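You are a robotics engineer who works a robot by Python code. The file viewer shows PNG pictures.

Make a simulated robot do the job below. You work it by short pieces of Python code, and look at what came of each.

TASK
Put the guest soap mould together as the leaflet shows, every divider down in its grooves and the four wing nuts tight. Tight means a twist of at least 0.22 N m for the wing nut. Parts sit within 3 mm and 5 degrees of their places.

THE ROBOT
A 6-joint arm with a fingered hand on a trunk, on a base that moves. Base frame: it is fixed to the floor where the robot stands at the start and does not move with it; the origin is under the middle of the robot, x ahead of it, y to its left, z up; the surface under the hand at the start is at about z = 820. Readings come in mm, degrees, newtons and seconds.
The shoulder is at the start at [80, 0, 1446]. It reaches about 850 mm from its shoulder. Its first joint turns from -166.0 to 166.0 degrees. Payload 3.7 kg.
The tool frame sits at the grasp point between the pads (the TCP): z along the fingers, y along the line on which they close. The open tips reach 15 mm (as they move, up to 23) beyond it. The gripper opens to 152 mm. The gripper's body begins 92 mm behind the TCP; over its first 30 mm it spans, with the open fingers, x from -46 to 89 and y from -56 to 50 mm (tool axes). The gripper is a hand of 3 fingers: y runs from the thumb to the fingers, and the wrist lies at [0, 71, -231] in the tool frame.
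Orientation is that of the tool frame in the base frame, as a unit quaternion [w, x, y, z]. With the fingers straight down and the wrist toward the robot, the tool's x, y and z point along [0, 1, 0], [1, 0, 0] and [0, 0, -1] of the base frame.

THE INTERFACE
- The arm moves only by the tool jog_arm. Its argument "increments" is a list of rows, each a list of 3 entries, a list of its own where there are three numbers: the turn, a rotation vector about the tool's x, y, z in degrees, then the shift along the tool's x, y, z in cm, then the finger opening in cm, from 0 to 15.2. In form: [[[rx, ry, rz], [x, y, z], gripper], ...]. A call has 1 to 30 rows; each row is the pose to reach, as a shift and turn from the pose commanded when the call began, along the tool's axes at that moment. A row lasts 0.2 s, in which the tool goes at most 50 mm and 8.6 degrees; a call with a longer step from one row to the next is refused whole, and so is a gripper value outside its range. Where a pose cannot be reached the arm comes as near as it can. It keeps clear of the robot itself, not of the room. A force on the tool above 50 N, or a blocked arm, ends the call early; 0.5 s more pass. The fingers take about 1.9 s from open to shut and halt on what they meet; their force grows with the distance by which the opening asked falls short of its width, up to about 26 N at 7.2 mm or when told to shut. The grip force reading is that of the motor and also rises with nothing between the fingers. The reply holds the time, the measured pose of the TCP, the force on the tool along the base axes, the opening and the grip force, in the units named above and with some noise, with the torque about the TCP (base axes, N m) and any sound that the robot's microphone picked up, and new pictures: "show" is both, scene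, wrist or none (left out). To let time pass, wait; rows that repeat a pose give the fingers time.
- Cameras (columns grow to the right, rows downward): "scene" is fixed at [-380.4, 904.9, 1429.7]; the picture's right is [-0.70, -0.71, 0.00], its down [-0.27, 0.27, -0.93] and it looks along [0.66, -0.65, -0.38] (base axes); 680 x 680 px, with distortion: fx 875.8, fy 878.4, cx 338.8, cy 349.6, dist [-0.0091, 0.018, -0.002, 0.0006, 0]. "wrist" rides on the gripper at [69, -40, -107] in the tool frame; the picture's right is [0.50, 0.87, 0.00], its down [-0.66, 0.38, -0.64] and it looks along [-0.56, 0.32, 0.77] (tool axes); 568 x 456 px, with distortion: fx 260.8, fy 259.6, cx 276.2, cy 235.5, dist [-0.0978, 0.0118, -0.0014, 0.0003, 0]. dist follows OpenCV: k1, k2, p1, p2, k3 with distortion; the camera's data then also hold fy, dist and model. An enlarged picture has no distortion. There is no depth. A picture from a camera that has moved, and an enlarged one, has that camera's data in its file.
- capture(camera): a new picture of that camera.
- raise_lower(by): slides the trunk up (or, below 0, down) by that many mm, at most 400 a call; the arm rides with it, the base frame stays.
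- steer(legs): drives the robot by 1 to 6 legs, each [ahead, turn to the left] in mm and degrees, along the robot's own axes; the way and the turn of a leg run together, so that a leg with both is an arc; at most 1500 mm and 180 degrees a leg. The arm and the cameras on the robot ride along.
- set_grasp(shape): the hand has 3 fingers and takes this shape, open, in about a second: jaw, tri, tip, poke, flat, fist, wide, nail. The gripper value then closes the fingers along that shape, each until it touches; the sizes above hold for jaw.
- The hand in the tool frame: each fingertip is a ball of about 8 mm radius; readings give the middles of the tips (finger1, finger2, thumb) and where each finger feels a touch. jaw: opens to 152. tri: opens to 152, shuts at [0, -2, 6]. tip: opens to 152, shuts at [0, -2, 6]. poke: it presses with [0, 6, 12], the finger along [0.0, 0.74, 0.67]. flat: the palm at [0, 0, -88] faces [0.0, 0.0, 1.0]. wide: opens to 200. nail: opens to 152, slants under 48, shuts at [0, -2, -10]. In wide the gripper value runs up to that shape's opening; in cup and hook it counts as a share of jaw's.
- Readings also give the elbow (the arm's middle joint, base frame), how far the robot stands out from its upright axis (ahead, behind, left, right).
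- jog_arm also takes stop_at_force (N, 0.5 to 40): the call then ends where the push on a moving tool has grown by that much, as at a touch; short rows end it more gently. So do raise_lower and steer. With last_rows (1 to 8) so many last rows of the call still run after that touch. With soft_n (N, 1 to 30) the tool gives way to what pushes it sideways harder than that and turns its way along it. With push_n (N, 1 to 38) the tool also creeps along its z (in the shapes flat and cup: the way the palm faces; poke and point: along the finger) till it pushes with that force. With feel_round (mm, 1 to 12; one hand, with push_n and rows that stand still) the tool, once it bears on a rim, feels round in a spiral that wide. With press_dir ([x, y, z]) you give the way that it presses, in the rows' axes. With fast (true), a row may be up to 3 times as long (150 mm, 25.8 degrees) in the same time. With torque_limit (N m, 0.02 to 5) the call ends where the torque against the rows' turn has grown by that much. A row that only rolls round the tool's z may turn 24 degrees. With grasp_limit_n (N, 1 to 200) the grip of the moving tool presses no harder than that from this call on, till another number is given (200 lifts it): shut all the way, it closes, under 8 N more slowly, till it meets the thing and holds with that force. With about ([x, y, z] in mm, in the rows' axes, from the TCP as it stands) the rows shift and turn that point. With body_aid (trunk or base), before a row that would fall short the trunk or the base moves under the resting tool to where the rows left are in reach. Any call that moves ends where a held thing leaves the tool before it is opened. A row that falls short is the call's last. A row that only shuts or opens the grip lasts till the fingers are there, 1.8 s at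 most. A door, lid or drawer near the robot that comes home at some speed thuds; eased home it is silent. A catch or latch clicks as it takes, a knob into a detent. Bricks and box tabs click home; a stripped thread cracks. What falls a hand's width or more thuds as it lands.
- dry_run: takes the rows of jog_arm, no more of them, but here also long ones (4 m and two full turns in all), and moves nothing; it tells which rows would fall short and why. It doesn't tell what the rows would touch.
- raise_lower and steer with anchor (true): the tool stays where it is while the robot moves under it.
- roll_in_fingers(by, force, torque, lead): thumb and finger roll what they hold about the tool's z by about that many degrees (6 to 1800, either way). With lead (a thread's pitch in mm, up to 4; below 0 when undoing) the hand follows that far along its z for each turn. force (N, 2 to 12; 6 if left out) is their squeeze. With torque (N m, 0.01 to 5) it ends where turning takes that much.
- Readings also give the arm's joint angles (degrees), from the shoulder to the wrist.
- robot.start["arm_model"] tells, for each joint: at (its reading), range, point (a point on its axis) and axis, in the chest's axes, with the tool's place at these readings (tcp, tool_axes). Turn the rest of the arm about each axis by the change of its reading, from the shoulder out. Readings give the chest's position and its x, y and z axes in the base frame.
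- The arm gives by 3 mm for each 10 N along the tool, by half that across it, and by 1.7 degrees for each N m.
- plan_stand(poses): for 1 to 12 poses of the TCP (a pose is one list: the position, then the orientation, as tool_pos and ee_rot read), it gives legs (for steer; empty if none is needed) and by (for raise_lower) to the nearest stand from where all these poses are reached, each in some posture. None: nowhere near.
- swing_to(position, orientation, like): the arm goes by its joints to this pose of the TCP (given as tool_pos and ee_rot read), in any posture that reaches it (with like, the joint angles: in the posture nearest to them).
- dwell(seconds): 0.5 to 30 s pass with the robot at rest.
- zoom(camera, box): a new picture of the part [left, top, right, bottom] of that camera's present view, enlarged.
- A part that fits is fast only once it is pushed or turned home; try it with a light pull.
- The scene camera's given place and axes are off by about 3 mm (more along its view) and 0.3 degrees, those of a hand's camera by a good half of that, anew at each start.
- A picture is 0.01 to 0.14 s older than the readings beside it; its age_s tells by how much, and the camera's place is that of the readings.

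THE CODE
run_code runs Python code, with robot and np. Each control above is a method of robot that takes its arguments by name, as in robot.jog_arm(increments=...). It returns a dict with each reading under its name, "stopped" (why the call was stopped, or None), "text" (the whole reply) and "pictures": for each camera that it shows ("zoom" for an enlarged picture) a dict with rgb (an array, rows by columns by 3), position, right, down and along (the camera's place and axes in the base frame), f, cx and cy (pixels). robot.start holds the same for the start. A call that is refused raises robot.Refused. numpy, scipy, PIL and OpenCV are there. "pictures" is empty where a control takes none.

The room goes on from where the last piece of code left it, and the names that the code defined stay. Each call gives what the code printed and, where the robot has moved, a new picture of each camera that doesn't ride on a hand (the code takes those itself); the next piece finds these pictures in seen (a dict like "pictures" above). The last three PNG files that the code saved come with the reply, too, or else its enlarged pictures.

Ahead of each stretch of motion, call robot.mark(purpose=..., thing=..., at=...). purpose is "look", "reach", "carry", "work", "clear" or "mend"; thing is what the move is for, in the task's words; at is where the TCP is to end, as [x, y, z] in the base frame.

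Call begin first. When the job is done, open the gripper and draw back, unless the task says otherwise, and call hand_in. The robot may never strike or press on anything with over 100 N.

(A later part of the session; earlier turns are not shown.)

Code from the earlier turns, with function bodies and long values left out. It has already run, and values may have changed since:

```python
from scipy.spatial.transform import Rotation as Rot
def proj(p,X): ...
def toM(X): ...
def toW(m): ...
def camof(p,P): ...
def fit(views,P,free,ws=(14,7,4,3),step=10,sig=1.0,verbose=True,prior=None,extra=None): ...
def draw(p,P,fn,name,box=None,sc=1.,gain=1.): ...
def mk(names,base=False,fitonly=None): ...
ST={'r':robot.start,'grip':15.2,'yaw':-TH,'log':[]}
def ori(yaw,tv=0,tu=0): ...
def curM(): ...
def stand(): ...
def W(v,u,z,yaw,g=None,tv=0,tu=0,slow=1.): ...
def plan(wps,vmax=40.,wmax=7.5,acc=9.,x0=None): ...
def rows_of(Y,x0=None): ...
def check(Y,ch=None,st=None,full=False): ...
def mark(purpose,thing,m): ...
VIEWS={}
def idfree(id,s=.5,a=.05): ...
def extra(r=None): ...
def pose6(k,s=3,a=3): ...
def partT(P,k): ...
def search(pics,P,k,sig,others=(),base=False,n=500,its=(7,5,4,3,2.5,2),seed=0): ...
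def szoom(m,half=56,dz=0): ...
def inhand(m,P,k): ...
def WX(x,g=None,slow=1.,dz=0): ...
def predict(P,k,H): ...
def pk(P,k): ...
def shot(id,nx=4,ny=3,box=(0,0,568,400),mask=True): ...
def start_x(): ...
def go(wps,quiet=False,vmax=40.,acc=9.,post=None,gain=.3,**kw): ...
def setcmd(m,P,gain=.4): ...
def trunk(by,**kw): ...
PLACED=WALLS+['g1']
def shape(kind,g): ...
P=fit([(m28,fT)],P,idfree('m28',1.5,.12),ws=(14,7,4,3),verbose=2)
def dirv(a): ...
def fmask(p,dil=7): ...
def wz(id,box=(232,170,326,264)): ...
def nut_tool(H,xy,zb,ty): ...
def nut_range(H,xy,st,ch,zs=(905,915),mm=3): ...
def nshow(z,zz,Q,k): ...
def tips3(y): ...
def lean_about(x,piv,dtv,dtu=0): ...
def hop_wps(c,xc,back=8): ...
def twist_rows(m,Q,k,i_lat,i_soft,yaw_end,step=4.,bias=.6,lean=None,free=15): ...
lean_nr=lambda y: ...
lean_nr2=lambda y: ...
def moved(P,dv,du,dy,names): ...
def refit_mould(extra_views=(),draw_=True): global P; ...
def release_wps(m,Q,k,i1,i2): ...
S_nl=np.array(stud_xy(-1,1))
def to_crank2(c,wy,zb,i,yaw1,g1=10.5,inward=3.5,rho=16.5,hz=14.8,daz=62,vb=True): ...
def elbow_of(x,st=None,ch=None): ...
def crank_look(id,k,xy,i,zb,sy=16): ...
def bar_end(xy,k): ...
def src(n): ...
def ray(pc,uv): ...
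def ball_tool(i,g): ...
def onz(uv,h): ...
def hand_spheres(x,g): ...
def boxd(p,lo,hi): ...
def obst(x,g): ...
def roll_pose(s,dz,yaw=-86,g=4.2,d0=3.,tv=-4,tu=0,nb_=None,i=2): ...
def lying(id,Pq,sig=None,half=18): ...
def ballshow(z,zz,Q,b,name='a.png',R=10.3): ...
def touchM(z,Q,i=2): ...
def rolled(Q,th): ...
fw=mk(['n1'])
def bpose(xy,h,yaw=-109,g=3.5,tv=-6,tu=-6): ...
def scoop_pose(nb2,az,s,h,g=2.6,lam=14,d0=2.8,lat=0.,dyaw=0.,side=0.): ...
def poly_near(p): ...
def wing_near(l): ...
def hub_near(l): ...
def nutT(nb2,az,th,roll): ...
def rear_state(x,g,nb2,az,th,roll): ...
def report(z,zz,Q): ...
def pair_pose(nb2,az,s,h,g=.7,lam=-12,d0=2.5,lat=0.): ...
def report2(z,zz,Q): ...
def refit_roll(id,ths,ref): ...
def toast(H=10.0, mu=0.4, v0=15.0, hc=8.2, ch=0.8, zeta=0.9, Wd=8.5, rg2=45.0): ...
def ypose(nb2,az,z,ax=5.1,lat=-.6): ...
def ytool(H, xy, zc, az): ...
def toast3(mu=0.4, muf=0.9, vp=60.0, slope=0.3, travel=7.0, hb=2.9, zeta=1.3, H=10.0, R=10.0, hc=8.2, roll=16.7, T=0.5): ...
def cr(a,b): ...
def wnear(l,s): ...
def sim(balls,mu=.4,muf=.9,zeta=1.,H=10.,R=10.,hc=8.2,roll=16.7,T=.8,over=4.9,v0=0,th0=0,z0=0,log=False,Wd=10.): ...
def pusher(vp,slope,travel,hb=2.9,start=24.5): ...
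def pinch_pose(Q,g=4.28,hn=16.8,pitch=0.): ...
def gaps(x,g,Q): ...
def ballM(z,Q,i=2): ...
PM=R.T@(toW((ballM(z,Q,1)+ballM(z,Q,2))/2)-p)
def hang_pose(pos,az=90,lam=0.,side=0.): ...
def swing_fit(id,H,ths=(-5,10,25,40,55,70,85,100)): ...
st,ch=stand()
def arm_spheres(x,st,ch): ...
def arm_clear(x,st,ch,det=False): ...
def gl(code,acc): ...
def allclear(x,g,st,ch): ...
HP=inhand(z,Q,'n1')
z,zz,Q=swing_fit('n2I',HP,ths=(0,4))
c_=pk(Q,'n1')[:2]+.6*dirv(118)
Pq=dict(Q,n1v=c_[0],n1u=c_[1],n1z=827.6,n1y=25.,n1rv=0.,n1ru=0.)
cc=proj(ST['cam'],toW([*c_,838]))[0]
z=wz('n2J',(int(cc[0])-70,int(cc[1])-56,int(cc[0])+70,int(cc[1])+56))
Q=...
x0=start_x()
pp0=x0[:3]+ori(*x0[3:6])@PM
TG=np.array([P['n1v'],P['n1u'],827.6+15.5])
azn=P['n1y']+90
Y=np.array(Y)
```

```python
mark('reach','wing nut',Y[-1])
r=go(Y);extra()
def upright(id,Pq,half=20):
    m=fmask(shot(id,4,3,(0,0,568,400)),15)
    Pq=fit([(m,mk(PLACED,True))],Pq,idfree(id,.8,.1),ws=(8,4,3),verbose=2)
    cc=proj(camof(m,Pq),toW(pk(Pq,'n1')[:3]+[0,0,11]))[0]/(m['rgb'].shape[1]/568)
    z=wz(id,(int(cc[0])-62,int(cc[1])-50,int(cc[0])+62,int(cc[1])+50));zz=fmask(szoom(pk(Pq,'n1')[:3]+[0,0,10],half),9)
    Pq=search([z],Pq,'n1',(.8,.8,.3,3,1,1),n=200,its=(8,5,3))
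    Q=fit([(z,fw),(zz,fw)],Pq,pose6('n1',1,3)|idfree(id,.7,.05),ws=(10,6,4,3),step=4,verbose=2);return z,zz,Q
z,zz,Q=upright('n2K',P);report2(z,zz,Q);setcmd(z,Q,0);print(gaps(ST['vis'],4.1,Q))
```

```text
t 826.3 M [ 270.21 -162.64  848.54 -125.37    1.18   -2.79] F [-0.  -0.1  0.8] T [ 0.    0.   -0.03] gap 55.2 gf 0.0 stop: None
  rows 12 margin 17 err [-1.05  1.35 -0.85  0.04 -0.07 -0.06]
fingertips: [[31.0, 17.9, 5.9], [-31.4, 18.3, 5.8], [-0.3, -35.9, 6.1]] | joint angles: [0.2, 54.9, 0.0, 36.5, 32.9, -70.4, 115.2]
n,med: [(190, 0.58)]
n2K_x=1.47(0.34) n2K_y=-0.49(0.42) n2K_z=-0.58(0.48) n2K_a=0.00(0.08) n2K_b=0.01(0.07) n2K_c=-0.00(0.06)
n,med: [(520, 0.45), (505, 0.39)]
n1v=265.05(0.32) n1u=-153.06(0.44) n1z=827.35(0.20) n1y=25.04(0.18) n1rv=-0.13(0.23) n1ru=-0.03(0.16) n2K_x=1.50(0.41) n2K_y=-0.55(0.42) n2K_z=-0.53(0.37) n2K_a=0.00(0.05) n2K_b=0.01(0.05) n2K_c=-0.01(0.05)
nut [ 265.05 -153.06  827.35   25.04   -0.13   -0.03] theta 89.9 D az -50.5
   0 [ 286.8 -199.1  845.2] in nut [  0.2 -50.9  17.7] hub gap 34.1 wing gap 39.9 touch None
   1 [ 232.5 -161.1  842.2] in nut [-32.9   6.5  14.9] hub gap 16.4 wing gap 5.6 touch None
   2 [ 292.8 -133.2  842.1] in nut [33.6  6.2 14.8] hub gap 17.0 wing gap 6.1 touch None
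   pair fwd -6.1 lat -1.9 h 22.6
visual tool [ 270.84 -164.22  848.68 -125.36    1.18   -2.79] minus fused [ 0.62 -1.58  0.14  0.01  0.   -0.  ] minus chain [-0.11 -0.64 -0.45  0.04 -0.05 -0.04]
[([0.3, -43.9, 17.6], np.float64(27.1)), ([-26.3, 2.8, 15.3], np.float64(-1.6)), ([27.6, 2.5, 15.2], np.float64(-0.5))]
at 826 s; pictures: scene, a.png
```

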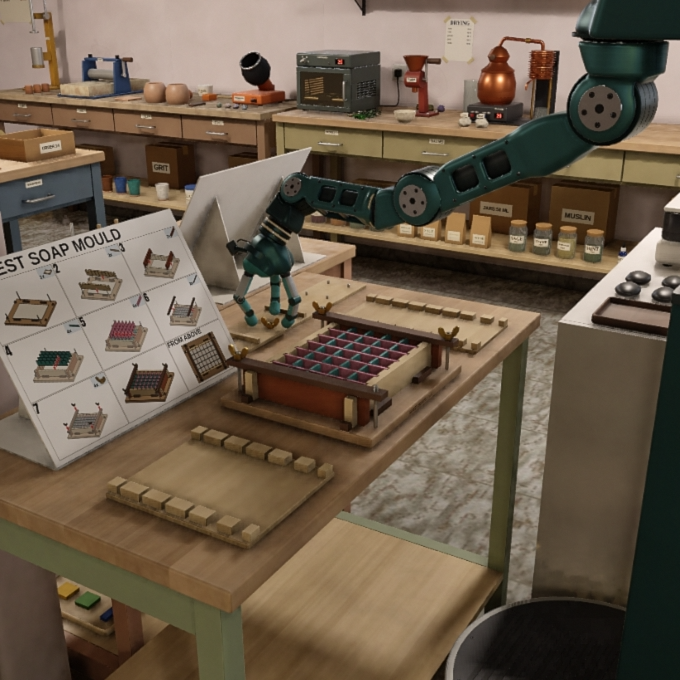

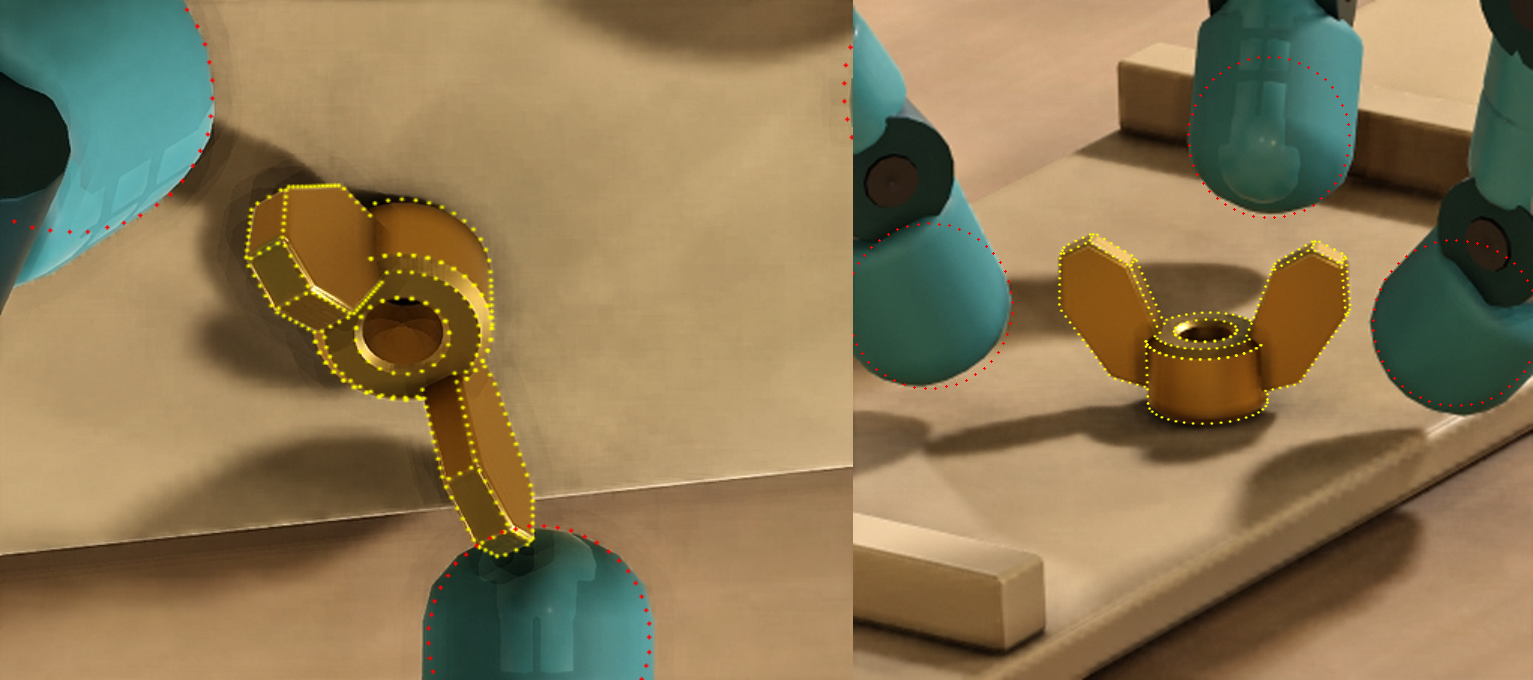

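```python
P.update({k:Q[k] for k in ('n1v','n1u','n1y')});x0=start_x();x1=x0+np.r_[-1.8*dirv(115)-.6*dirv(25),-.3,0,0,0]
mark('reach','wing nut',x1)
Y=np.array([np.r_[x1,g] for g in (5.0,4.55,3.6)])
r=go(Y,grasp_limit_n=2.5,gain=0);extra()
z,zz,Q=upright('n2L',P);report2(z,zz,Q)
```

```text
t 827.9 M [ 271.66 -164.75  850.   -125.42    1.36   -2.83] F [-0.6 -0.2  0.5] T [-0.01 -0.02  0.02] gap 40.9 gf 2.4 stop: None
  rows 3 margin 16 err [ 0.49  0.72  1.17 -0.02  0.14 -0.09]
mean force: [0.03, -0.13, 0.43] | fingertips: [[22.2, 11.8, 4.9], [-23.3, 14.0, 6.3], [0.1, -30.5, 7.0]] | touch: [-, [-20.1, 8.9, 5.7], [-3.2, -23.5, 6.1]] | joint angles: [0.4, 55.3, 0.0, 35.9, 33.0, -70.1, 114.8]
n,med: [(202, 0.52)]
n2L_x=1.37(0.34) n2L_y=-0.54(0.42) n2L_z=-0.15(0.48) n2L_a=0.02(0.08) n2L_b=0.02(0.07) n2L_c=-0.03(0.06)
n,med: [(441, 0.37), (429, 0.43)]
n1v=266.74(0.32) n1u=-153.41(0.44) n1z=827.59(0.20) n1y=27.70(0.21) n1rv=0.40(0.24) n1ru=1.65(0.17) n2L_x=1.28(0.41) n2L_y=-0.70(0.42) n2L_z=0.32(0.41) n2L_a=0.02(0.05) n2L_b=0.02(0.05) n2L_c=-0.03(0.05)
nut [ 266.74 -153.41  827.59   27.7     0.4     1.65] theta 88.3 D az -165.8
   0 [ 284.3 -190.9  845.4] in nut [ -2.4 -41.2  18. ] hub gap 24.7 wing gap 30.0 touch None
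   1 [ 242.7 -164.2  843. ] in nut [-26.7   1.8  14.7] hub gap 9.8 wing gap -1.3 touch [-18.8  -0.   14.8]
   2 [ 291.1 -139.7  843. ] in nut [27.5  0.9 16.2] hub gap 10.8 wing gap -0.5 touch [17.7 -0.4 15.4]
   pair fwd -0.5 lat 1.4 h 23.4
at 828 s; pictures: scene, a.png
```

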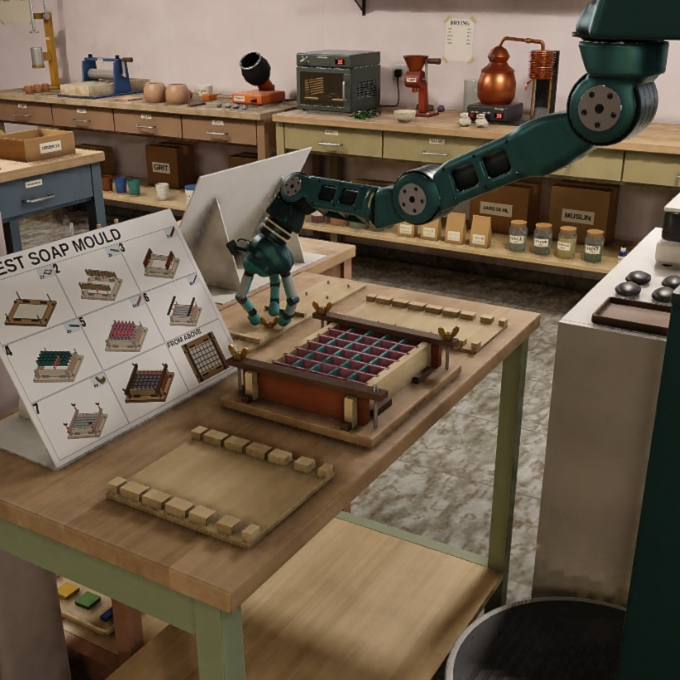

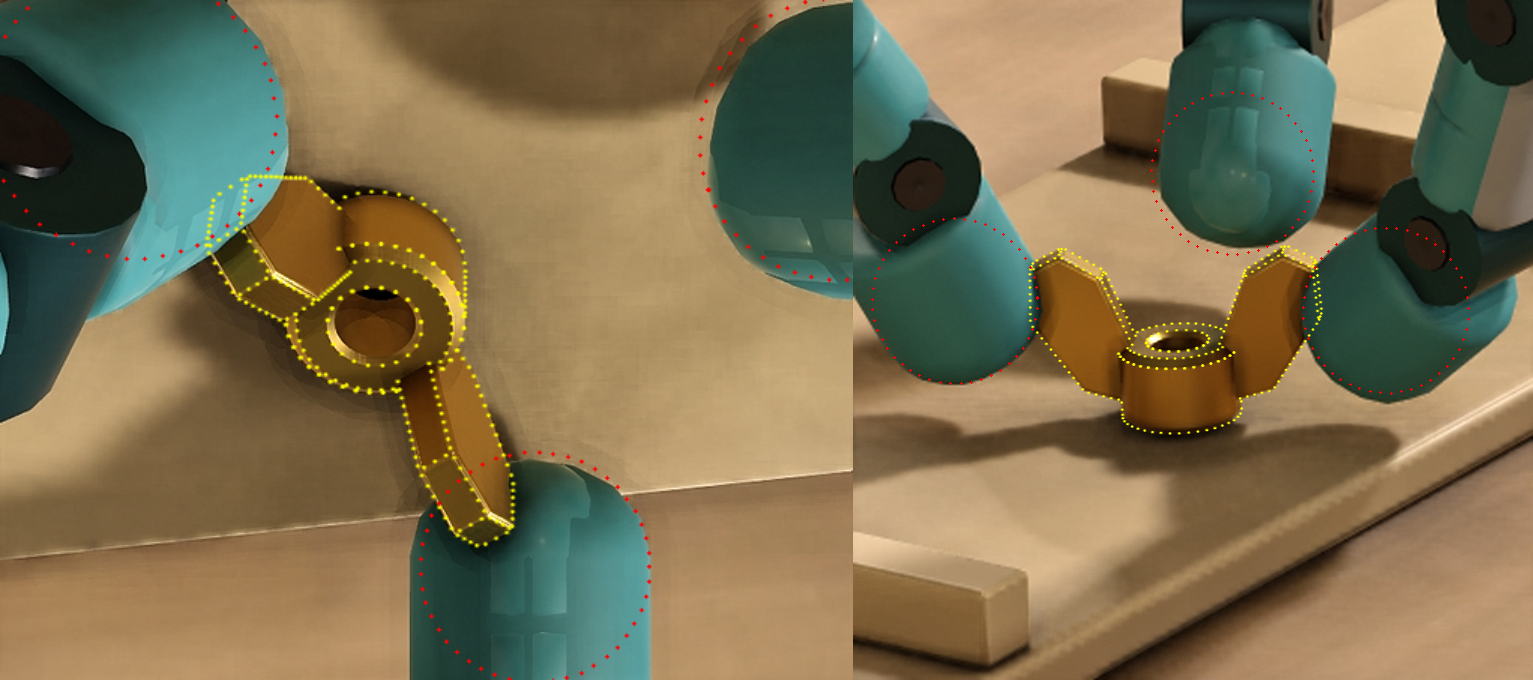

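```python
import inspect
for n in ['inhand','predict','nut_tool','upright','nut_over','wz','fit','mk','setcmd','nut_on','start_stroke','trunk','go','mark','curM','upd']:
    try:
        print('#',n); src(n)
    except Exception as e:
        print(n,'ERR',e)
print(curM())
```

```text
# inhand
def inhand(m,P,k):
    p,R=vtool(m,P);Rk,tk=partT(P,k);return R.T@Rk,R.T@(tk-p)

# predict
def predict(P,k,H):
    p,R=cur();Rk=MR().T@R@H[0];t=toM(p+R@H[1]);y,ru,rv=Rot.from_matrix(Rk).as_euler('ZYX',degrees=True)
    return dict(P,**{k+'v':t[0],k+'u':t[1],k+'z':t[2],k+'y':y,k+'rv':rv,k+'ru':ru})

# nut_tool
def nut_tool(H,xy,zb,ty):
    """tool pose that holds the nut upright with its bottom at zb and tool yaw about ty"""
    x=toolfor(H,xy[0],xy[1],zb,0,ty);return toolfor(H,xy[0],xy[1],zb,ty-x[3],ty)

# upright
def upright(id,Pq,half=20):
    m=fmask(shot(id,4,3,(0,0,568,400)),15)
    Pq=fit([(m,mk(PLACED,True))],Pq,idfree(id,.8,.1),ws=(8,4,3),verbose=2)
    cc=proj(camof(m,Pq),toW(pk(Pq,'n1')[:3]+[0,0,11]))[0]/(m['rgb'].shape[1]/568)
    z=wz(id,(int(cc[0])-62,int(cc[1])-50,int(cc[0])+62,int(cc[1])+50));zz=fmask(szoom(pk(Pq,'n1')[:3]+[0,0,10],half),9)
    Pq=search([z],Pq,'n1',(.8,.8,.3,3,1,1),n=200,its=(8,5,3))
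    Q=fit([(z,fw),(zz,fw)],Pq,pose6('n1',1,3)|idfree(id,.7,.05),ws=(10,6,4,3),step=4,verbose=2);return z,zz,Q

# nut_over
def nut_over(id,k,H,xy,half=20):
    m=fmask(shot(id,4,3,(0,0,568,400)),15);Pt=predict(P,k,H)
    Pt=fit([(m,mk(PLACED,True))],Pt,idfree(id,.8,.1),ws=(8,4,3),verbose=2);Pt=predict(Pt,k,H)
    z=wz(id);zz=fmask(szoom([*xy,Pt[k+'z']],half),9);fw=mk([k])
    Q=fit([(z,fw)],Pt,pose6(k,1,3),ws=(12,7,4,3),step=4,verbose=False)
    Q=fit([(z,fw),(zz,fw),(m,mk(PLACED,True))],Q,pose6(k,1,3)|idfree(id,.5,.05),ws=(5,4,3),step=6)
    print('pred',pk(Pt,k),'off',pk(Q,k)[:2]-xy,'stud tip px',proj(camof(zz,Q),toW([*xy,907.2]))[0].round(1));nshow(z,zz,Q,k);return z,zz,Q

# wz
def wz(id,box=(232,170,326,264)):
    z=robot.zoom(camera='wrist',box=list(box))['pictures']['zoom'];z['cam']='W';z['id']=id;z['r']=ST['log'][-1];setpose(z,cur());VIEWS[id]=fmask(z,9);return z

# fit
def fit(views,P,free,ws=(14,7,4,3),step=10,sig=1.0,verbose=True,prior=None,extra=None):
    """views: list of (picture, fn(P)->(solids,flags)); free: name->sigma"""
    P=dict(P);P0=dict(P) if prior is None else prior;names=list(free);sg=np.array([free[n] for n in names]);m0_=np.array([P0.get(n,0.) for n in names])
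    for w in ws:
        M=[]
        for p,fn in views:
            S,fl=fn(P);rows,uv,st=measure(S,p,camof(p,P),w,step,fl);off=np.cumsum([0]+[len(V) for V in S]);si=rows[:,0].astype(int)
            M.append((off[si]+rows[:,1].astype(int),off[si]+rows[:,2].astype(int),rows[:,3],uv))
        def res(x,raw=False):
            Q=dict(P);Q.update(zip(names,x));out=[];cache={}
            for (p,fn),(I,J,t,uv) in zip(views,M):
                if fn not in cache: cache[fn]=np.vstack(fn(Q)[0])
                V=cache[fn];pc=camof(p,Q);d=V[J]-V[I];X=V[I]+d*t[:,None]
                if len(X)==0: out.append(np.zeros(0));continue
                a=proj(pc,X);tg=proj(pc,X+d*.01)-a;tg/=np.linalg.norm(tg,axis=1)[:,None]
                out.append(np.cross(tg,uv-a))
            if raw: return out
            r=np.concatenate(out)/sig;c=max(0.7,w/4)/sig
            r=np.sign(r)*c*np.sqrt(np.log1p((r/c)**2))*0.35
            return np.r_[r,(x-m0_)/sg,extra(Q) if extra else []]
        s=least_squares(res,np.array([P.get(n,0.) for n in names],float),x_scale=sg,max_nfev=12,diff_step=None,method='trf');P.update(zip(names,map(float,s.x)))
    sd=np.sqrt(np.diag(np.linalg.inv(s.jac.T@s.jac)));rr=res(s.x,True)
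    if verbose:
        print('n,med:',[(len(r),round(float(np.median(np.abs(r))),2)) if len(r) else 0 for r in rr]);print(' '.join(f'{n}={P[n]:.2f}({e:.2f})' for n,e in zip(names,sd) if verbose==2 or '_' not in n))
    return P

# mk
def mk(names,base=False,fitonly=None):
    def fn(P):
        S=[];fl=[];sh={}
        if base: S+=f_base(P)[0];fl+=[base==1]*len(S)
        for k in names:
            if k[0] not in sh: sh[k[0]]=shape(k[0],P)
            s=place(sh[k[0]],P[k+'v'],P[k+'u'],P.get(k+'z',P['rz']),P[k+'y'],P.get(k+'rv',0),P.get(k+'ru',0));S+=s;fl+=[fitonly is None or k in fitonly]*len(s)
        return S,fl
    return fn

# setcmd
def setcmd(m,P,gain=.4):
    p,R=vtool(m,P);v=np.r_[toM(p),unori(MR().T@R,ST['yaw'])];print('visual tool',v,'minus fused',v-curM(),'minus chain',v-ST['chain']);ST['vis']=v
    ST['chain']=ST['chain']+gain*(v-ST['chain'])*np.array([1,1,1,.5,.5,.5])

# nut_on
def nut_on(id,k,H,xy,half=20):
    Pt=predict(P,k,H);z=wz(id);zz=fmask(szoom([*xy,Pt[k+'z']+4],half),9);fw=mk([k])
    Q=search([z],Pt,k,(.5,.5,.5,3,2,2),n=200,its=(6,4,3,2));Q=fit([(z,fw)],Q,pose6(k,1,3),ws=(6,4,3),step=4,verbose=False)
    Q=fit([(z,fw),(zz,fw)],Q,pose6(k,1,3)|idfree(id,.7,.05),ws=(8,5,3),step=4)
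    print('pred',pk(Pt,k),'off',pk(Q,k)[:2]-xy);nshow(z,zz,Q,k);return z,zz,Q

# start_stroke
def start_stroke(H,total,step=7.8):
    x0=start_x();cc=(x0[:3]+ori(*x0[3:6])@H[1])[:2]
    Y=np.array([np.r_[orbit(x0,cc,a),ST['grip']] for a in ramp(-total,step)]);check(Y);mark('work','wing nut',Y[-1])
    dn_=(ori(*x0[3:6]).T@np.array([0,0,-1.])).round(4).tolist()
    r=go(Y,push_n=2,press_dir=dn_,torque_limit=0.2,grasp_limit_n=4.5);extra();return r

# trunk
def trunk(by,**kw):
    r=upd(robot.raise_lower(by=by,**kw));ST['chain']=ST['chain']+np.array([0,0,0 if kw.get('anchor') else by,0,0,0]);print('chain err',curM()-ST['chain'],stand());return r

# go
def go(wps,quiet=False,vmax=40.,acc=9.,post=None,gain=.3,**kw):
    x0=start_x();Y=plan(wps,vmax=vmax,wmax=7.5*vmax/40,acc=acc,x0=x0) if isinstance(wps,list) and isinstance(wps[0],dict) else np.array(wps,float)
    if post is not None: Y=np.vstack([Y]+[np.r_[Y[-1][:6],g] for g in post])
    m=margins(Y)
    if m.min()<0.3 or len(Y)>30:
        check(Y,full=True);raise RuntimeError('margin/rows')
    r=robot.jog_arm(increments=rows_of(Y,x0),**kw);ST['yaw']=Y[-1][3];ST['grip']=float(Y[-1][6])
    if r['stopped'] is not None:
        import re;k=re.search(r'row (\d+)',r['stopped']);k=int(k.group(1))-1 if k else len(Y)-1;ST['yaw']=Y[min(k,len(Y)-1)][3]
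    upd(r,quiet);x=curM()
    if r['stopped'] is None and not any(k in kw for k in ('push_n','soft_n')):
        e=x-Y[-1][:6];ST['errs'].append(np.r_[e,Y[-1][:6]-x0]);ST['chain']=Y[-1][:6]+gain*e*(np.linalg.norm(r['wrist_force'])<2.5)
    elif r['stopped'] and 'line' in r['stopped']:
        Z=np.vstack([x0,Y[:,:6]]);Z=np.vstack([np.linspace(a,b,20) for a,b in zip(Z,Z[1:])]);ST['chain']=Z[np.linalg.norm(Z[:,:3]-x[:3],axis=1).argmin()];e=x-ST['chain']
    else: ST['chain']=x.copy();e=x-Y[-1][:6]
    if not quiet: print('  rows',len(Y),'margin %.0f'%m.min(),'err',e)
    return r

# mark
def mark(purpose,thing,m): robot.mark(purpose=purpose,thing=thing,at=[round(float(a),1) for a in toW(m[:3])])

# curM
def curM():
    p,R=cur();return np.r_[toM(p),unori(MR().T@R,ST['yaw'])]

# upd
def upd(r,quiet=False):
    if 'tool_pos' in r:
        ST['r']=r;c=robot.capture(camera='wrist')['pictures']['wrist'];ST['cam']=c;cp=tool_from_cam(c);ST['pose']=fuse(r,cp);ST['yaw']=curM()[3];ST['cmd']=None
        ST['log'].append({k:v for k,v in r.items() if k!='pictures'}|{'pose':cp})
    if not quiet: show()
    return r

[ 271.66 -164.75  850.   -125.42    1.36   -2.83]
at 828 s; pictures: none, as the robot has not moved
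```

```python
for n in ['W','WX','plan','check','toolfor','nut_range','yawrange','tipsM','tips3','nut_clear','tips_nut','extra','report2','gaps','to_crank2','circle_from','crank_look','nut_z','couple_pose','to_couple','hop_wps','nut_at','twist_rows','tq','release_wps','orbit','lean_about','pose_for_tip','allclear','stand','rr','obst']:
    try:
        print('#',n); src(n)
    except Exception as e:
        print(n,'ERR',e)
H=inhand(z,Q,'n1');Qp=Q;print(H, pk(Q,'n1'))
```

```text
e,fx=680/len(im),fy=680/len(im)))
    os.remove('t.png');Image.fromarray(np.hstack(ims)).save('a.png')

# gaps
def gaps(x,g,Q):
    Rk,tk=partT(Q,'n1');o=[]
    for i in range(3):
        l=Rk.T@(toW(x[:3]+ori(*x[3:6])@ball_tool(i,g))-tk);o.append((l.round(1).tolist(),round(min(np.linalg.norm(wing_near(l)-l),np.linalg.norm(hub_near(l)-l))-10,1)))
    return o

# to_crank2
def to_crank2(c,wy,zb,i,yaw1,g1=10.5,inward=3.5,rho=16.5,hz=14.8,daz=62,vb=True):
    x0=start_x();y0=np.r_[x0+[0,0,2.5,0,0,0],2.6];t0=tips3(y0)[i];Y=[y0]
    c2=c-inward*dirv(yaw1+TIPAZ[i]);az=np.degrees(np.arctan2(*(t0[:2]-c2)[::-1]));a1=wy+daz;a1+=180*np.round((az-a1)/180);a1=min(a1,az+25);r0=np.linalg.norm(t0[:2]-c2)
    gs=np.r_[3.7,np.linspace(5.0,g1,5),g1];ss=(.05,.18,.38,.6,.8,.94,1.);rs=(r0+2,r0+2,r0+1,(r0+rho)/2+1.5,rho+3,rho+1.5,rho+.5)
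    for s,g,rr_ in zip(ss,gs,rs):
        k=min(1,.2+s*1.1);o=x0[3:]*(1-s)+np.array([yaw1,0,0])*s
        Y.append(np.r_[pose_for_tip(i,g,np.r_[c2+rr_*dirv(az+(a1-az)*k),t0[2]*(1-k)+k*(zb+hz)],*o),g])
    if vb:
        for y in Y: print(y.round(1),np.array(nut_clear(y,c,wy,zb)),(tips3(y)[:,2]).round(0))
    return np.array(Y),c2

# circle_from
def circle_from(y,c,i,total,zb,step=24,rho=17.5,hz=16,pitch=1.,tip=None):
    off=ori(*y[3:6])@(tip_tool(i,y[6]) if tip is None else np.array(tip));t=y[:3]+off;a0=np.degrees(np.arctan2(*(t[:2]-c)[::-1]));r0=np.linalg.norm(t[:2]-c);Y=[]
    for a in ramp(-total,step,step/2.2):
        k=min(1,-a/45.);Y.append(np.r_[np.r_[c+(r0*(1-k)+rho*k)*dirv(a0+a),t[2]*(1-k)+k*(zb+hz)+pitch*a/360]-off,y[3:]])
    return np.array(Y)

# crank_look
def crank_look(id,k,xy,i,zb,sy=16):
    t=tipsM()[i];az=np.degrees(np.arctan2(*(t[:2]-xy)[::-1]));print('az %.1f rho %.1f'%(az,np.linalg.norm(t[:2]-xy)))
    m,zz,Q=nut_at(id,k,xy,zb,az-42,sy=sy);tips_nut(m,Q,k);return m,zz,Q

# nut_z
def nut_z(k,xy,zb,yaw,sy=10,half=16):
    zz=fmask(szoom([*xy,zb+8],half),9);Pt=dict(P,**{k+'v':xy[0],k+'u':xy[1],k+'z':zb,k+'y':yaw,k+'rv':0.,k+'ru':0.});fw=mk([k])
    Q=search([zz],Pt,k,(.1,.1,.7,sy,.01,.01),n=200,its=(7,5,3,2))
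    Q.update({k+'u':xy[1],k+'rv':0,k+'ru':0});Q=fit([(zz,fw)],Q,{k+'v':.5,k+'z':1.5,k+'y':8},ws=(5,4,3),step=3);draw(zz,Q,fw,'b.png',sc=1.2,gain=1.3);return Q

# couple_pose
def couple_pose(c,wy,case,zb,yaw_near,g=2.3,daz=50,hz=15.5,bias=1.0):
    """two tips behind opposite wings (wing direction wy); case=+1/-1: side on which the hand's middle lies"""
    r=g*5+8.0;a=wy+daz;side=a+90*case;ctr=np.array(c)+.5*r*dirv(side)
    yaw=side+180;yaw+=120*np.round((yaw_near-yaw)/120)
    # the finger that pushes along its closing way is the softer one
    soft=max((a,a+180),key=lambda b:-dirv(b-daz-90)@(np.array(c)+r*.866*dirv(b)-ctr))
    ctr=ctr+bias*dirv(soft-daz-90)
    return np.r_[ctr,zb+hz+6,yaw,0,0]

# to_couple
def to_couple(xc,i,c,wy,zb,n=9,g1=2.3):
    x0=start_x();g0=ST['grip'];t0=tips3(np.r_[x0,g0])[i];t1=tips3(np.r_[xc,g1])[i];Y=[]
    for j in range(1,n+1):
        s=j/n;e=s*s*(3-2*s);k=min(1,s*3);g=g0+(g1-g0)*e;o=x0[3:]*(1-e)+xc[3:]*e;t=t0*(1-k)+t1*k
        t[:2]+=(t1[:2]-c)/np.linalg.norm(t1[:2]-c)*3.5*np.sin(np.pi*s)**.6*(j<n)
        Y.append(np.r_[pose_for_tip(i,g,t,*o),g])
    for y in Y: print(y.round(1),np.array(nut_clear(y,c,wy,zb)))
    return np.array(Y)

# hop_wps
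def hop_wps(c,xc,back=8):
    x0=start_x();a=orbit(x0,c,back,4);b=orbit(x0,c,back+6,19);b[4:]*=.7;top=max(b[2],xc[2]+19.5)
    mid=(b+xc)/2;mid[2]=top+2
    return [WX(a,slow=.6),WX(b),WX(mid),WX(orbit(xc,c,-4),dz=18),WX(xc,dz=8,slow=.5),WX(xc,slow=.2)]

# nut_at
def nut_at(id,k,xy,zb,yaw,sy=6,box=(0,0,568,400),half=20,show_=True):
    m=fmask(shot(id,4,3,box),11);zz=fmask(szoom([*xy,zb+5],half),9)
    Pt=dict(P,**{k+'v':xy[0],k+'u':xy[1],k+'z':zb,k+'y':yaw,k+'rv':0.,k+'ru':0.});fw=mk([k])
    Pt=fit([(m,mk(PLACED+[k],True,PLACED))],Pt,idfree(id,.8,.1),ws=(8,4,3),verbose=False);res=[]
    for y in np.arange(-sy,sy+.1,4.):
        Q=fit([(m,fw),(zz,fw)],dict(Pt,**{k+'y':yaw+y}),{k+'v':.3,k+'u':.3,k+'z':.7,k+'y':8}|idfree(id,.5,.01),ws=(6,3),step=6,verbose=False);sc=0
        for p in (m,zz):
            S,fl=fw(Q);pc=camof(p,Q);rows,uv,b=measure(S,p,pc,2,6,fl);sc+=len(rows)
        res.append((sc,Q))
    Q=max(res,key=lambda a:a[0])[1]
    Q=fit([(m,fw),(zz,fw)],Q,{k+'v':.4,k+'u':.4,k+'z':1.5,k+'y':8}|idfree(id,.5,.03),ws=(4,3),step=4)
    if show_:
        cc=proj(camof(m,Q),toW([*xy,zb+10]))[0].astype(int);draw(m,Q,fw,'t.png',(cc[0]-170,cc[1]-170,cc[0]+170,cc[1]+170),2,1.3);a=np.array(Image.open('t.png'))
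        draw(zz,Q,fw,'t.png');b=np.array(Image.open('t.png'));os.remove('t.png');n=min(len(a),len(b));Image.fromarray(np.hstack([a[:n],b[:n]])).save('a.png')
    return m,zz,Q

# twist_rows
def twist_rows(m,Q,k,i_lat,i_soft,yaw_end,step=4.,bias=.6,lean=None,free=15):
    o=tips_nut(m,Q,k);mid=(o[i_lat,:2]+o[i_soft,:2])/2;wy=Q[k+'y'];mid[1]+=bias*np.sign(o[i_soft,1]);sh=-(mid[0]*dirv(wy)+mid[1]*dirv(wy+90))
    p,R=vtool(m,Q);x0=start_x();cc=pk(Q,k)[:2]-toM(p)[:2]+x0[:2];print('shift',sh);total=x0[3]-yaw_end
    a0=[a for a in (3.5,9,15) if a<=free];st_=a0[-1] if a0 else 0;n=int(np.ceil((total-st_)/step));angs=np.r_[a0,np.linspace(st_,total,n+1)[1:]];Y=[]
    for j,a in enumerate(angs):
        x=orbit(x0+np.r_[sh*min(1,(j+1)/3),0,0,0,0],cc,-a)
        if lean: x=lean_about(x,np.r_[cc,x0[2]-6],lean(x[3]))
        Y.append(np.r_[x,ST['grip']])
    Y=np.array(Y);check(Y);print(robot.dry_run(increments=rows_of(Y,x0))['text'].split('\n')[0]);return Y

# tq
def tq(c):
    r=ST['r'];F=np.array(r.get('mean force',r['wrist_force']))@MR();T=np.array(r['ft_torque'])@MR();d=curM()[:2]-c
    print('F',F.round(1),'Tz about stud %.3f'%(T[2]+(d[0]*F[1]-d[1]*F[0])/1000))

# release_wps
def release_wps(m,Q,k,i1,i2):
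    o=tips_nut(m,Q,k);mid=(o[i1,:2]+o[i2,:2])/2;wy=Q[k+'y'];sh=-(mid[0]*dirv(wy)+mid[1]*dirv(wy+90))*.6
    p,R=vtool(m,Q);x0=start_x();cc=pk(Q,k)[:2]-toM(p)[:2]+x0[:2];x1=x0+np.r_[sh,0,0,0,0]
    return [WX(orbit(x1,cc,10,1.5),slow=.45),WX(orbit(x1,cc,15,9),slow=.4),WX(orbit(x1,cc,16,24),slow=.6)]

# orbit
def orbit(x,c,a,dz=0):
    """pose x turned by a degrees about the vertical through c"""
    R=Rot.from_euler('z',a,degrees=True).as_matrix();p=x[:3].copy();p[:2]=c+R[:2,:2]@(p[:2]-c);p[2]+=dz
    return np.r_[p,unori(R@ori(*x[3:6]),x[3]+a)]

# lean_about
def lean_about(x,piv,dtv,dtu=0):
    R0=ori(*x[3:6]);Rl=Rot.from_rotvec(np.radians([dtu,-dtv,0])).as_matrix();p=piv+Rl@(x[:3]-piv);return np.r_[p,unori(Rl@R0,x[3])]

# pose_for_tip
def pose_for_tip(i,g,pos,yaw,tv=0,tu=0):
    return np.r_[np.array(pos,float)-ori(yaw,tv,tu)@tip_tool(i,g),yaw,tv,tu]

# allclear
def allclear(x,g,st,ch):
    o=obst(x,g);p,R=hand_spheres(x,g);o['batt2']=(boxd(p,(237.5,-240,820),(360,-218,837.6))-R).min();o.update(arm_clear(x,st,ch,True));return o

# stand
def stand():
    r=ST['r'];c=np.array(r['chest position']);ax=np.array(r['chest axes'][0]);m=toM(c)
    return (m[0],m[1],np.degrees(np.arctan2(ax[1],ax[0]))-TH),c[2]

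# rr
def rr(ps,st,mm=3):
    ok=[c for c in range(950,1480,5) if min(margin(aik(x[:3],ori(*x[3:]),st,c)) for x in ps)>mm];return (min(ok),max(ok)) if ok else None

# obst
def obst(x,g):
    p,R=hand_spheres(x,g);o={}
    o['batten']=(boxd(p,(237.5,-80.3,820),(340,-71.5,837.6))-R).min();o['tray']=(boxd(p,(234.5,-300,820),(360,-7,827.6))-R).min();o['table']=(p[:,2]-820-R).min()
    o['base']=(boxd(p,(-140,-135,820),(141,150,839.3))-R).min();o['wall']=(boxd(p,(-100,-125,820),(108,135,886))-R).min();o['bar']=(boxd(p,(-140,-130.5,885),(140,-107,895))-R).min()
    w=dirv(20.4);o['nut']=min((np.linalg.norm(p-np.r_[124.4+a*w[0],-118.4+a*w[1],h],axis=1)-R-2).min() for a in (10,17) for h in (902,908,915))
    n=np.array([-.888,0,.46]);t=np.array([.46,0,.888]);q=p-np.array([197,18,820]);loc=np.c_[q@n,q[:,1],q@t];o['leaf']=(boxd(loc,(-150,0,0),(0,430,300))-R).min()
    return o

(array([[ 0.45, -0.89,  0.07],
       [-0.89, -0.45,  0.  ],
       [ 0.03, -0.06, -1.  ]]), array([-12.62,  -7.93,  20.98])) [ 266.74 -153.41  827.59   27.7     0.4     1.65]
at 828 s; pictures: none, as the robot has not moved
```

View /tmp/a.png

```text
The path /tmp/a.png does not exist. Please provide a valid path.
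```

```python
st,ch=stand();print(st,ch)
for c_ in (1400,1430,1450,1467,1478): print(c_,nut_range(H,S_nl,st,c_,zs=(897,915)))
for s in shape('n',P): print(np.round(s,1).tolist() if len(s)<=16 else (len(s),s.min(0).round(1),s.max(0).round(1)))
x0=start_x();print(x0,ST['grip'])
for y in (-35,-45,-55):
    xh=nut_tool(H,S_nl,914,y);print(xh.round(1),tips3(np.r_[xh,4.1]).round(0).tolist())
print(ST['r']['text'])
```

```text
(np.float64(-415.76767874948365), np.float64(-166.6402675796987), np.float64(-3.610120895838614)) 1276.8
1400 (-116, -42)
1430 (-116, -32)
1450 (-116, -28)
1467 (-116, -22)
1478 (-116, -18)
(40, array([-7.5, -7.5,  0.8]), array([7.5, 7.5, 9.4]))
(40, array([-7.5, -7.5,  9.4]), array([ 7.5,  7.5, 10.4]))
(40, array([-4. , -4. , 10.3]), array([ 4. ,  4. , 10.4]))
[[5.3, -1.6, 2.6], [11.8, -1.6, 4.3], [18.1, -1.6, 13.4], [17.8, -1.6, 20.5], [14.0, -1.6, 22.4], [8.9, -1.6, 19.2], [5.3, -1.6, 10.1], [5.3, 1.6, 2.6], [11.8, 1.6, 4.3], [18.1, 1.6, 13.4], [17.8, 1.6, 20.5], [14.0, 1.6, 22.4], [8.9, 1.6, 19.2], [5.3, 1.6, 10.1]]
[[-5.3, -1.6, 2.6], [-11.8, -1.6, 4.3], [-18.1, -1.6, 13.4], [-17.8, -1.6, 20.5], [-14.0, -1.6, 22.4], [-8.9, -1.6, 19.2], [-5.3, -1.6, 10.1], [-5.3, 1.6, 2.6], [-11.8, 1.6, 4.3], [-18.1, 1.6, 13.4], [-17.8, 1.6, 20.5], [-14.0, 1.6, 22.4], [-8.9, 1.6, 19.2], [-5.3, 1.6, 10.1]]
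[ 271.16 -165.47  848.83 -125.4     1.23   -2.75] 3.6
[-108.9  136.7  935.8  -35.     2.4    3. ] [[-83.0, 149.0, 932.0], [-111.0, 108.0, 928.0], [-132.0, 154.0, 930.0]]
[-108.3  134.4  935.8  -45.     2.9    2.6] [[-80.0, 142.0, 932.0], [-115.0, 107.0, 928.0], [-128.0, 155.0, 930.0]]
[-108.1  132.1  935.8  -55.     3.3    2. ] [[-79.0, 135.0, 932.0], [-120.0, 106.0, 928.0], [-124.0, 156.0, 930.0]]
time_s: 827.9
tool_pos: [853.2, -126.7, 850.1]
ee_rot: [0.018, 0.983, -0.18, 0.021]
wrist_force: [-0.5, -0.3, 0.5]
mean force: [0.03, -0.13, 0.43]
ft_torque: [-0.01, -0.02, 0.02]
finger_gap: 40.9
grip_force: 2.4
shape: jaw
fingertips: [[22.2, 11.8, 4.9], [-23.3, 14.0, 6.3], [0.1, -30.5, 7.0]]
touch: [-, [-20.1, 8.9, 5.7], [-3.2, -23.5, 6.1]]
joint angles: [0.4, 55.3, 0.0, 35.9, 33.0, -70.1, 114.8]
elbow: [562.7, -230.8, 1111.6]
joints allow a turn about the tool's z of: [40.0, -10.0]
trunk travel left (down, up): [-638.0, 202.0]
robot x, y, heading: [187.5, -304.5, 11.0]
stands out: [793.0, 268.0, 304.0, 304.0]
chest position: [190.0, -302.0, 1276.8]
chest axes: [[0.9814, 0.1918, -0.0001], [-0.1918, 0.9814, 0.0], [0.0001, 0.0, 1.0]]
at 828 s; pictures: none, as the robot has not moved
```

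```python
cc=proj(ST['cam'],toW(pk(Q,'n1')[:3]+[0,0,11]))[0];BOX=(int(cc[0])-62,int(cc[1])-50,int(cc[0])+62,int(cc[1])+50);print(BOX)
H0=H
xh=nut_tool(H,S_nl,914,-45)
x1=start_x()+[0,0,190,0,0,0]
Yc=plan([W(60,-10,1000,-85,None,2,0),WX(xh,dz=22),WX(xh,slow=.35)],vmax=36,wmax=6.75,acc=7,x0=x1);check(Yc,ch=1467,full=True)
def hold(id,H):
    z=wz(id,BOX);Pt=predict(P,'n1',H)
    Q=search([z],Pt,'n1',(.6,.6,1.,3,3,3),n=200,its=(8,5,3))
    Q=fit([(z,fw)],Q,pose6('n1',1,3),ws=(8,5,4,3),step=4,verbose=2)
    print('pred',pk(Pt,'n1'),'\nfit ',pk(Q,'n1'));print('t',ST['r']['time_s'],ST['r']['finger_gap'],ST['r']['grip_force'],ST['r']['touch'])
    Rk,tk=partT(Q,'n1')
    for i in (1,2): print(i,(Rk.T@(toW(ballM(z,Q,i))-tk)).round(1))
    draw(z,Q,fw,'a.png',None,1.,1.3);return z,Q
Rk,tk=partT(Q,'n1')
for i in (1,2): print(i,(Rk.T@(toW(ballM(z,Q,i))-tk)).round(1))
```

```text
(194, 167, 318, 267)
[ 267. -163. 1038. -125.    1.   -3.    4.] [  0.  54.  39.  33. -72. 115.] 19
[ 258. -156. 1037. -123.    1.   -3.    4.] [ -0.  51.  45.  33. -75. 116.] 25
[ 243. -146. 1034. -120.    1.   -2.    4.] [ -1.  47.  52.  33. -79. 116.] 32
[ 222. -132. 1031. -117.    1.   -2.    4.] [ -2.  43.  60.  34. -83. 116.] 32
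[ 196. -113. 1027. -112.    1.   -2.    4.] [ -4.  38.  68.  35. -88. 116.] 27
[ 168.  -93. 1021. -107.    2.   -1.    4.] [ -6.  34.  75.  36. -92. 115.] 23
[ 140.  -72. 1016. -101.    2.   -1.    4.] [ -8.  30.  81.  37. -95. 114.] 20
[ 112.  -51. 1011.  -96.    2.   -1.    4.] [-11.  26.  86.  38. -98. 113.] 17
[  84.  -29. 1005.  -90.    2.   -0.    4.] [ -14.   23.   90.   39. -100.  111.] 15
[ 57.  -8. 999. -84.   2.   0.   4.] [ -17.   20.   94.   40. -102.  110.] 13
[ 30.  15. 995. -78.   2.   0.   4.] [ -21.   17.   96.   41. -103.  108.] 12
[  3.  37. 992. -72.   2.   1.   4.] [ -25.   15.   99.   41. -104.  107.] 11
[-24.  60. 989. -66.   2.   1.   4.] [ -30.   14.  100.   42. -105.  105.] 10
[-50.  83. 985. -59.   3.   2.   4.] [ -35.   13.  101.   42. -105.  104.] 10
[-75. 105. 980. -53.   3.   2.   4.] [ -40.   12.  101.   42. -105.  102.] 10
[-94. 122. 974. -49.   3.   2.   4.] [ -43.   12.  100.   42. -105.  101.] 10
[-106.  133.  964.  -45.    3.    3.    4.] [ -46.   12.   98.   41. -103.   99.] 12
[-108.  134.  952.  -45.    3.    3.    4.] [ -46.   11.   96.   41. -101.   97.] 14
[-108.  134.  941.  -45.    3.    3.    4.] [ -46.   11.   94.   41. -100.   95.] 15
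[-108.  134.  936.  -45.    3.    3.    4.] [-46.  11.  93.  40. -99.  95.] 16
20 rows; min margin 9.6 at row 13; max joint step 8
1 [-26.7   1.8  14.7]
2 [27.5  0.9 16.2]
at 828 s; pictures: none, as the robot has not moved
```

```python
mark('carry','wing nut',xh)
r=trunk(190)
z,Q=hold('n3a',H)
```

```text
t 830.7 M [ 270.59 -164.16 1039.93 -125.33    1.26   -2.87] F [ 0.5  0.5 -0.4] T [ 0.   -0.02 -0.01] gap 40.6 gf 2.7 stop: None
chain err [-0.57  1.31  1.09  0.07  0.03 -0.12] ((np.float64(-416.42409047956556), np.float64(-166.77855583158916), np.float64(-3.610120895838614)), np.float64(1467.8))
n,med: [(452, 0.54)]
n1v=264.93(0.31) n1u=-151.52(0.08) n1z=1017.35(0.41) n1y=27.61(0.30) n1rv=0.24(0.31) n1ru=1.94(0.40)
pred [ 265.35 -151.47 1018.16   27.75    0.42    1.79] 
fit  [ 264.93 -151.52 1017.35   27.61    0.24    1.94]
t 830.7 40.6 2.7 [None, [-19.6, 8.3, 6.2], [-2.7, -24.4, 5.9]]
1 [-26.4   1.5  15.4]
2 [27.8  0.7 17.1]
at 831 s; pictures: scene, a.png
```

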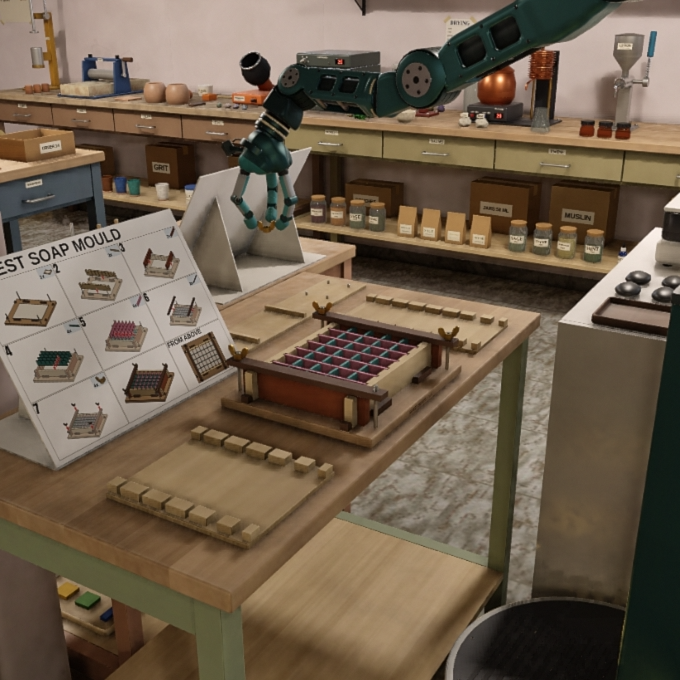

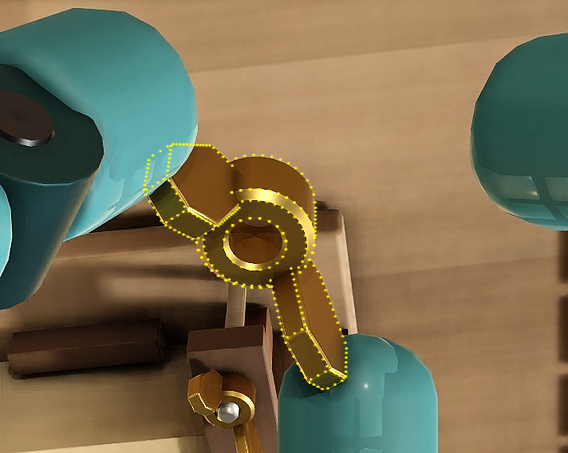

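```python
for l in ST['log'][-26:]:
    print(l['time_s'],np.round(toM(np.array(l['tool_pos'])),0),l['finger_gap'],l['grip_force'],[None if t is None else t for t in l['touch']],l['stopped'])
print(list(VIEWS)[-25:])
print({k:v for k,v in z.items() if k not in('rgb','r','mask') and not hasattr(v,'shape')})
```

```text
Traceback (most recent call last):
  File "code312", line 2, in <module>
    print(l['time_s'],np.round(toM(np.array(l['tool_pos'])),0),l['finger_gap'],l['grip_force'],[None if t is None else t for t in l['touch']],l['stopped'])
                                                                                                                                  ~^^^^^^^^^
KeyError: 'touch'
at 831 s; pictures: none, as the robot has not moved
```

```python
for l in ST['log'][-26:]:
    print(l['time_s'],np.round(toM(np.array(l['tool_pos'])),0),l['finger_gap'],l['grip_force'],l.get('touch'),l['stopped'])
print([(k,VIEWS[k]['r']['time_s']) for k in list(VIEWS)[-25:] if 'r' in VIEWS[k]])
print([k for k in z])
```

```text
782.6 [204. -78. 854.] 24.6 0.0 None None
784.2 [201. -77. 844.] 24.6 0.0 [None, None, [-0.1, -23.1, 15.8]] None
785.3 [203. -79. 846.] 24.8 0.0 [None, None, [-2.0, -21.9, 16.1]] None
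787.0 [202. -68. 844.] 25.8 0.2 None None
790.1 [200. -58. 856.] 5.7 0.0 None None
791.7 [202. -59. 850.] 7.4 0.1 None stopped in row 6: the force on the tool changed by as much as was asked; the commanded pose now lies on the row's line, as far along as the tool got
792.5 [200. -58. 848.] 7.4 0.1 [None, [-11.3, 1.3, 14.4], None] None
793.1 [199. -58. 848.] 7.8 0.1 [None, [-10.6, 1.1, 15.1], [-0.6, -12.9, 15.1]] None
794.4 [198. -51. 845.] 7.9 0.1 None None
796.6 [197. -54. 838.] 28.8 0.0 None None
799.1 [198. -56. 837.] 16.7 2.7 [[6.7, 2.1, 5.1], [-7.4, 3.2, 6.2], [0.6, -8.7, 7.3]] None
801.3 [261. -71. 858.] 12.4 2.2 [[6.2, 3.4, 5.9], [-6.0, 4.0, 6.9], [1.0, -7.7, 8.2]] None
802.1 [262. -69. 855.] 12.3 2.7 [[7.6, 2.4, 5.9], [-6.3, 3.9, 7.1], [-0.3, -8.7, 8.6]] None
804.4 [263. -69. 853.] 54.9 0.0 None None
807.9 [263. -69. 853.] 11.9 2.2 [[7.5, 4.4, 5.1], [-5.1, 6.0, 6.2], [2.7, -8.0, 6.1]] None
809.2 [251. -69. 853.] 11.5 3.0 [[7.0, 3.9, 5.6], [-5.1, 4.7, 7.1], [1.6, -6.9, 6.8]] None
811.5 [252. -70. 853.] 56.2 0.0 None None
813.6 [249. -98. 850.] 52.3 0.0 None None
815.4 [251. -98. 851.] 39.6 2.9 [None, [-21.3, 7.9, 5.6], [-2.3, -23.2, 5.7]] None
817.8 [ 261. -113.  870.] 39.3 2.5 [None, [-20.4, 7.3, 5.6], [-3.5, -23.0, 6.6]] None
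820.6 [ 269. -161.  868.] 39.3 2.5 [None, [-20.9, 8.1, 5.6], [-3.0, -22.9, 6.4]] None
821.6 [ 268. -158.  864.] 39.3 2.5 [None, [-21.0, 7.7, 6.0], [-2.8, -22.9, 5.4]] None
823.3 [ 269. -158.  864.] 54.7 0.1 None None
826.3 [ 270. -163.  848.] 55.2 0.0 None None
827.9 [ 270. -165.  850.] 40.9 2.4 [None, [-20.1, 8.9, 5.7], [-3.2, -23.5, 6.1]] None
830.7 [ 272. -165. 1040.] 40.6 2.7 [None, [-19.6, 8.3, 6.2], [-2.7, -24.4, 5.9]] None
[('n1p', 785.3), ('n1q', 787.0), ('n1r', 790.1), ('n1s', 791.7), ('n1t', 792.5), ('n1u', 793.1), ('n1v_', 794.4), ('n1w', 796.6), ('n1x', 799.1), ('n1y', 801.3), ('n1z', 802.1), ('n2A', 804.4), ('n2B', 807.9), ('n2C', 809.2), ('n2D', 811.5), ('n2E', 813.6), ('n2F', 815.4), ('n2G', 817.8), ('n2G2', 817.8), ('n2H', 820.6), ('n2I', 821.6), ('n2J', 823.3), ('n2K', 826.3), ('n2L', 827.9), ('n3a', 830.7)]
['position', 'right', 'down', 'along', 'f', 'cx', 'cy', 'age_s', 'rgb', 'cam', 'id', 'r', 'mask', '_g8', '_g5', '_g3']
at 831 s; pictures: none, as the robot has not moved
```

```python
H=inhand(z,Q,'n1');xh=nut_tool(H,S_nl,914,-45)
mark('carry','wing nut',xh)
r=go([W(60,-10,1000,-85,None,2,0),WX(xh,dz=22),WX(xh,slow=.4)],vmax=38,acc=8)
def over2(id,H,xy,half=20):
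    m=fmask(shot(id,4,3,(0,0,568,400)),15);z=wz(id,BOX);Pt=predict(P,'n1',H);zz=fmask(szoom([*xy,Pt['n1z']],half),9)
    Pt=fit([(m,mk(PLACED,True))],Pt,idfree(id,.8,.1),ws=(8,4,3),verbose=2);Pt=predict(Pt,'n1',H)
    Q=search([z],Pt,'n1',(.7,.7,1.,3,2,2),n=200,its=(8,5,3))
    Q=fit([(z,fw)],Q,pose6('n1',1,3),ws=(8,5,4,3),step=4,verbose=False)
    Q=fit([(z,fw),(zz,fw),(m,mk(PLACED,True))],Q,pose6('n1',1,3)|idfree(id,.5,.05),ws=(6,4,3),step=6)
    print('pred',pk(Pt,'n1'),'off',pk(Q,'n1')[:2]-xy,'stud tip px',proj(camof(zz,Q),toW([*xy,907.2]))[0].round(1));nshow(z,zz,Q,'n1')
    Rk,tk=partT(Q,'n1')
    for i in (1,2): print(i,(Rk.T@(toW(ballM(z,Q,i))-tk)).round(1))
    return z,zz,Q
print(r['touch'])
z,zz,Q=over2('n3b',H,S_nl)
```

```text
t 834.7 M [-109.3   134.17  938.57  -44.87    2.56    2.7 ] F [-0.3  0.4  0.1] T [ 0.01  0.01 -0.01] gap 40.3 gf 2.6 stop: None
  rows 19 margin 10 err [-1.09 -0.62  1.97  0.13 -0.11  0.02]
[None, [-19.9, 8.0, 6.8], [-2.8, -24.5, 6.3]]
n,med: [(1271, 0.71)]
n3b_x=-0.09(0.19) n3b_y=-0.07(0.18) n3b_z=1.24(0.17) n3b_a=-0.00(0.04) n3b_b=0.02(0.05) n3b_c=0.02(0.03)
n,med: [(289, 0.42), (9, 0.94), (1728, 0.68)]
n1v=-123.04(0.10) n1u=130.89(0.20) n1z=915.08(0.28) n1y=108.18(0.32) n1rv=0.35(0.36) n1ru=0.08(0.42)
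pred [-122.89  131.44  915.99  108.12    0.09   -0.04] off [-1.27 -1.19] stud tip px [333.  424.4]
1 [-26.6   1.7  15.2]
2 [26.3  0.1 17. ]
at 835 s; pictures: scene, a.png
```

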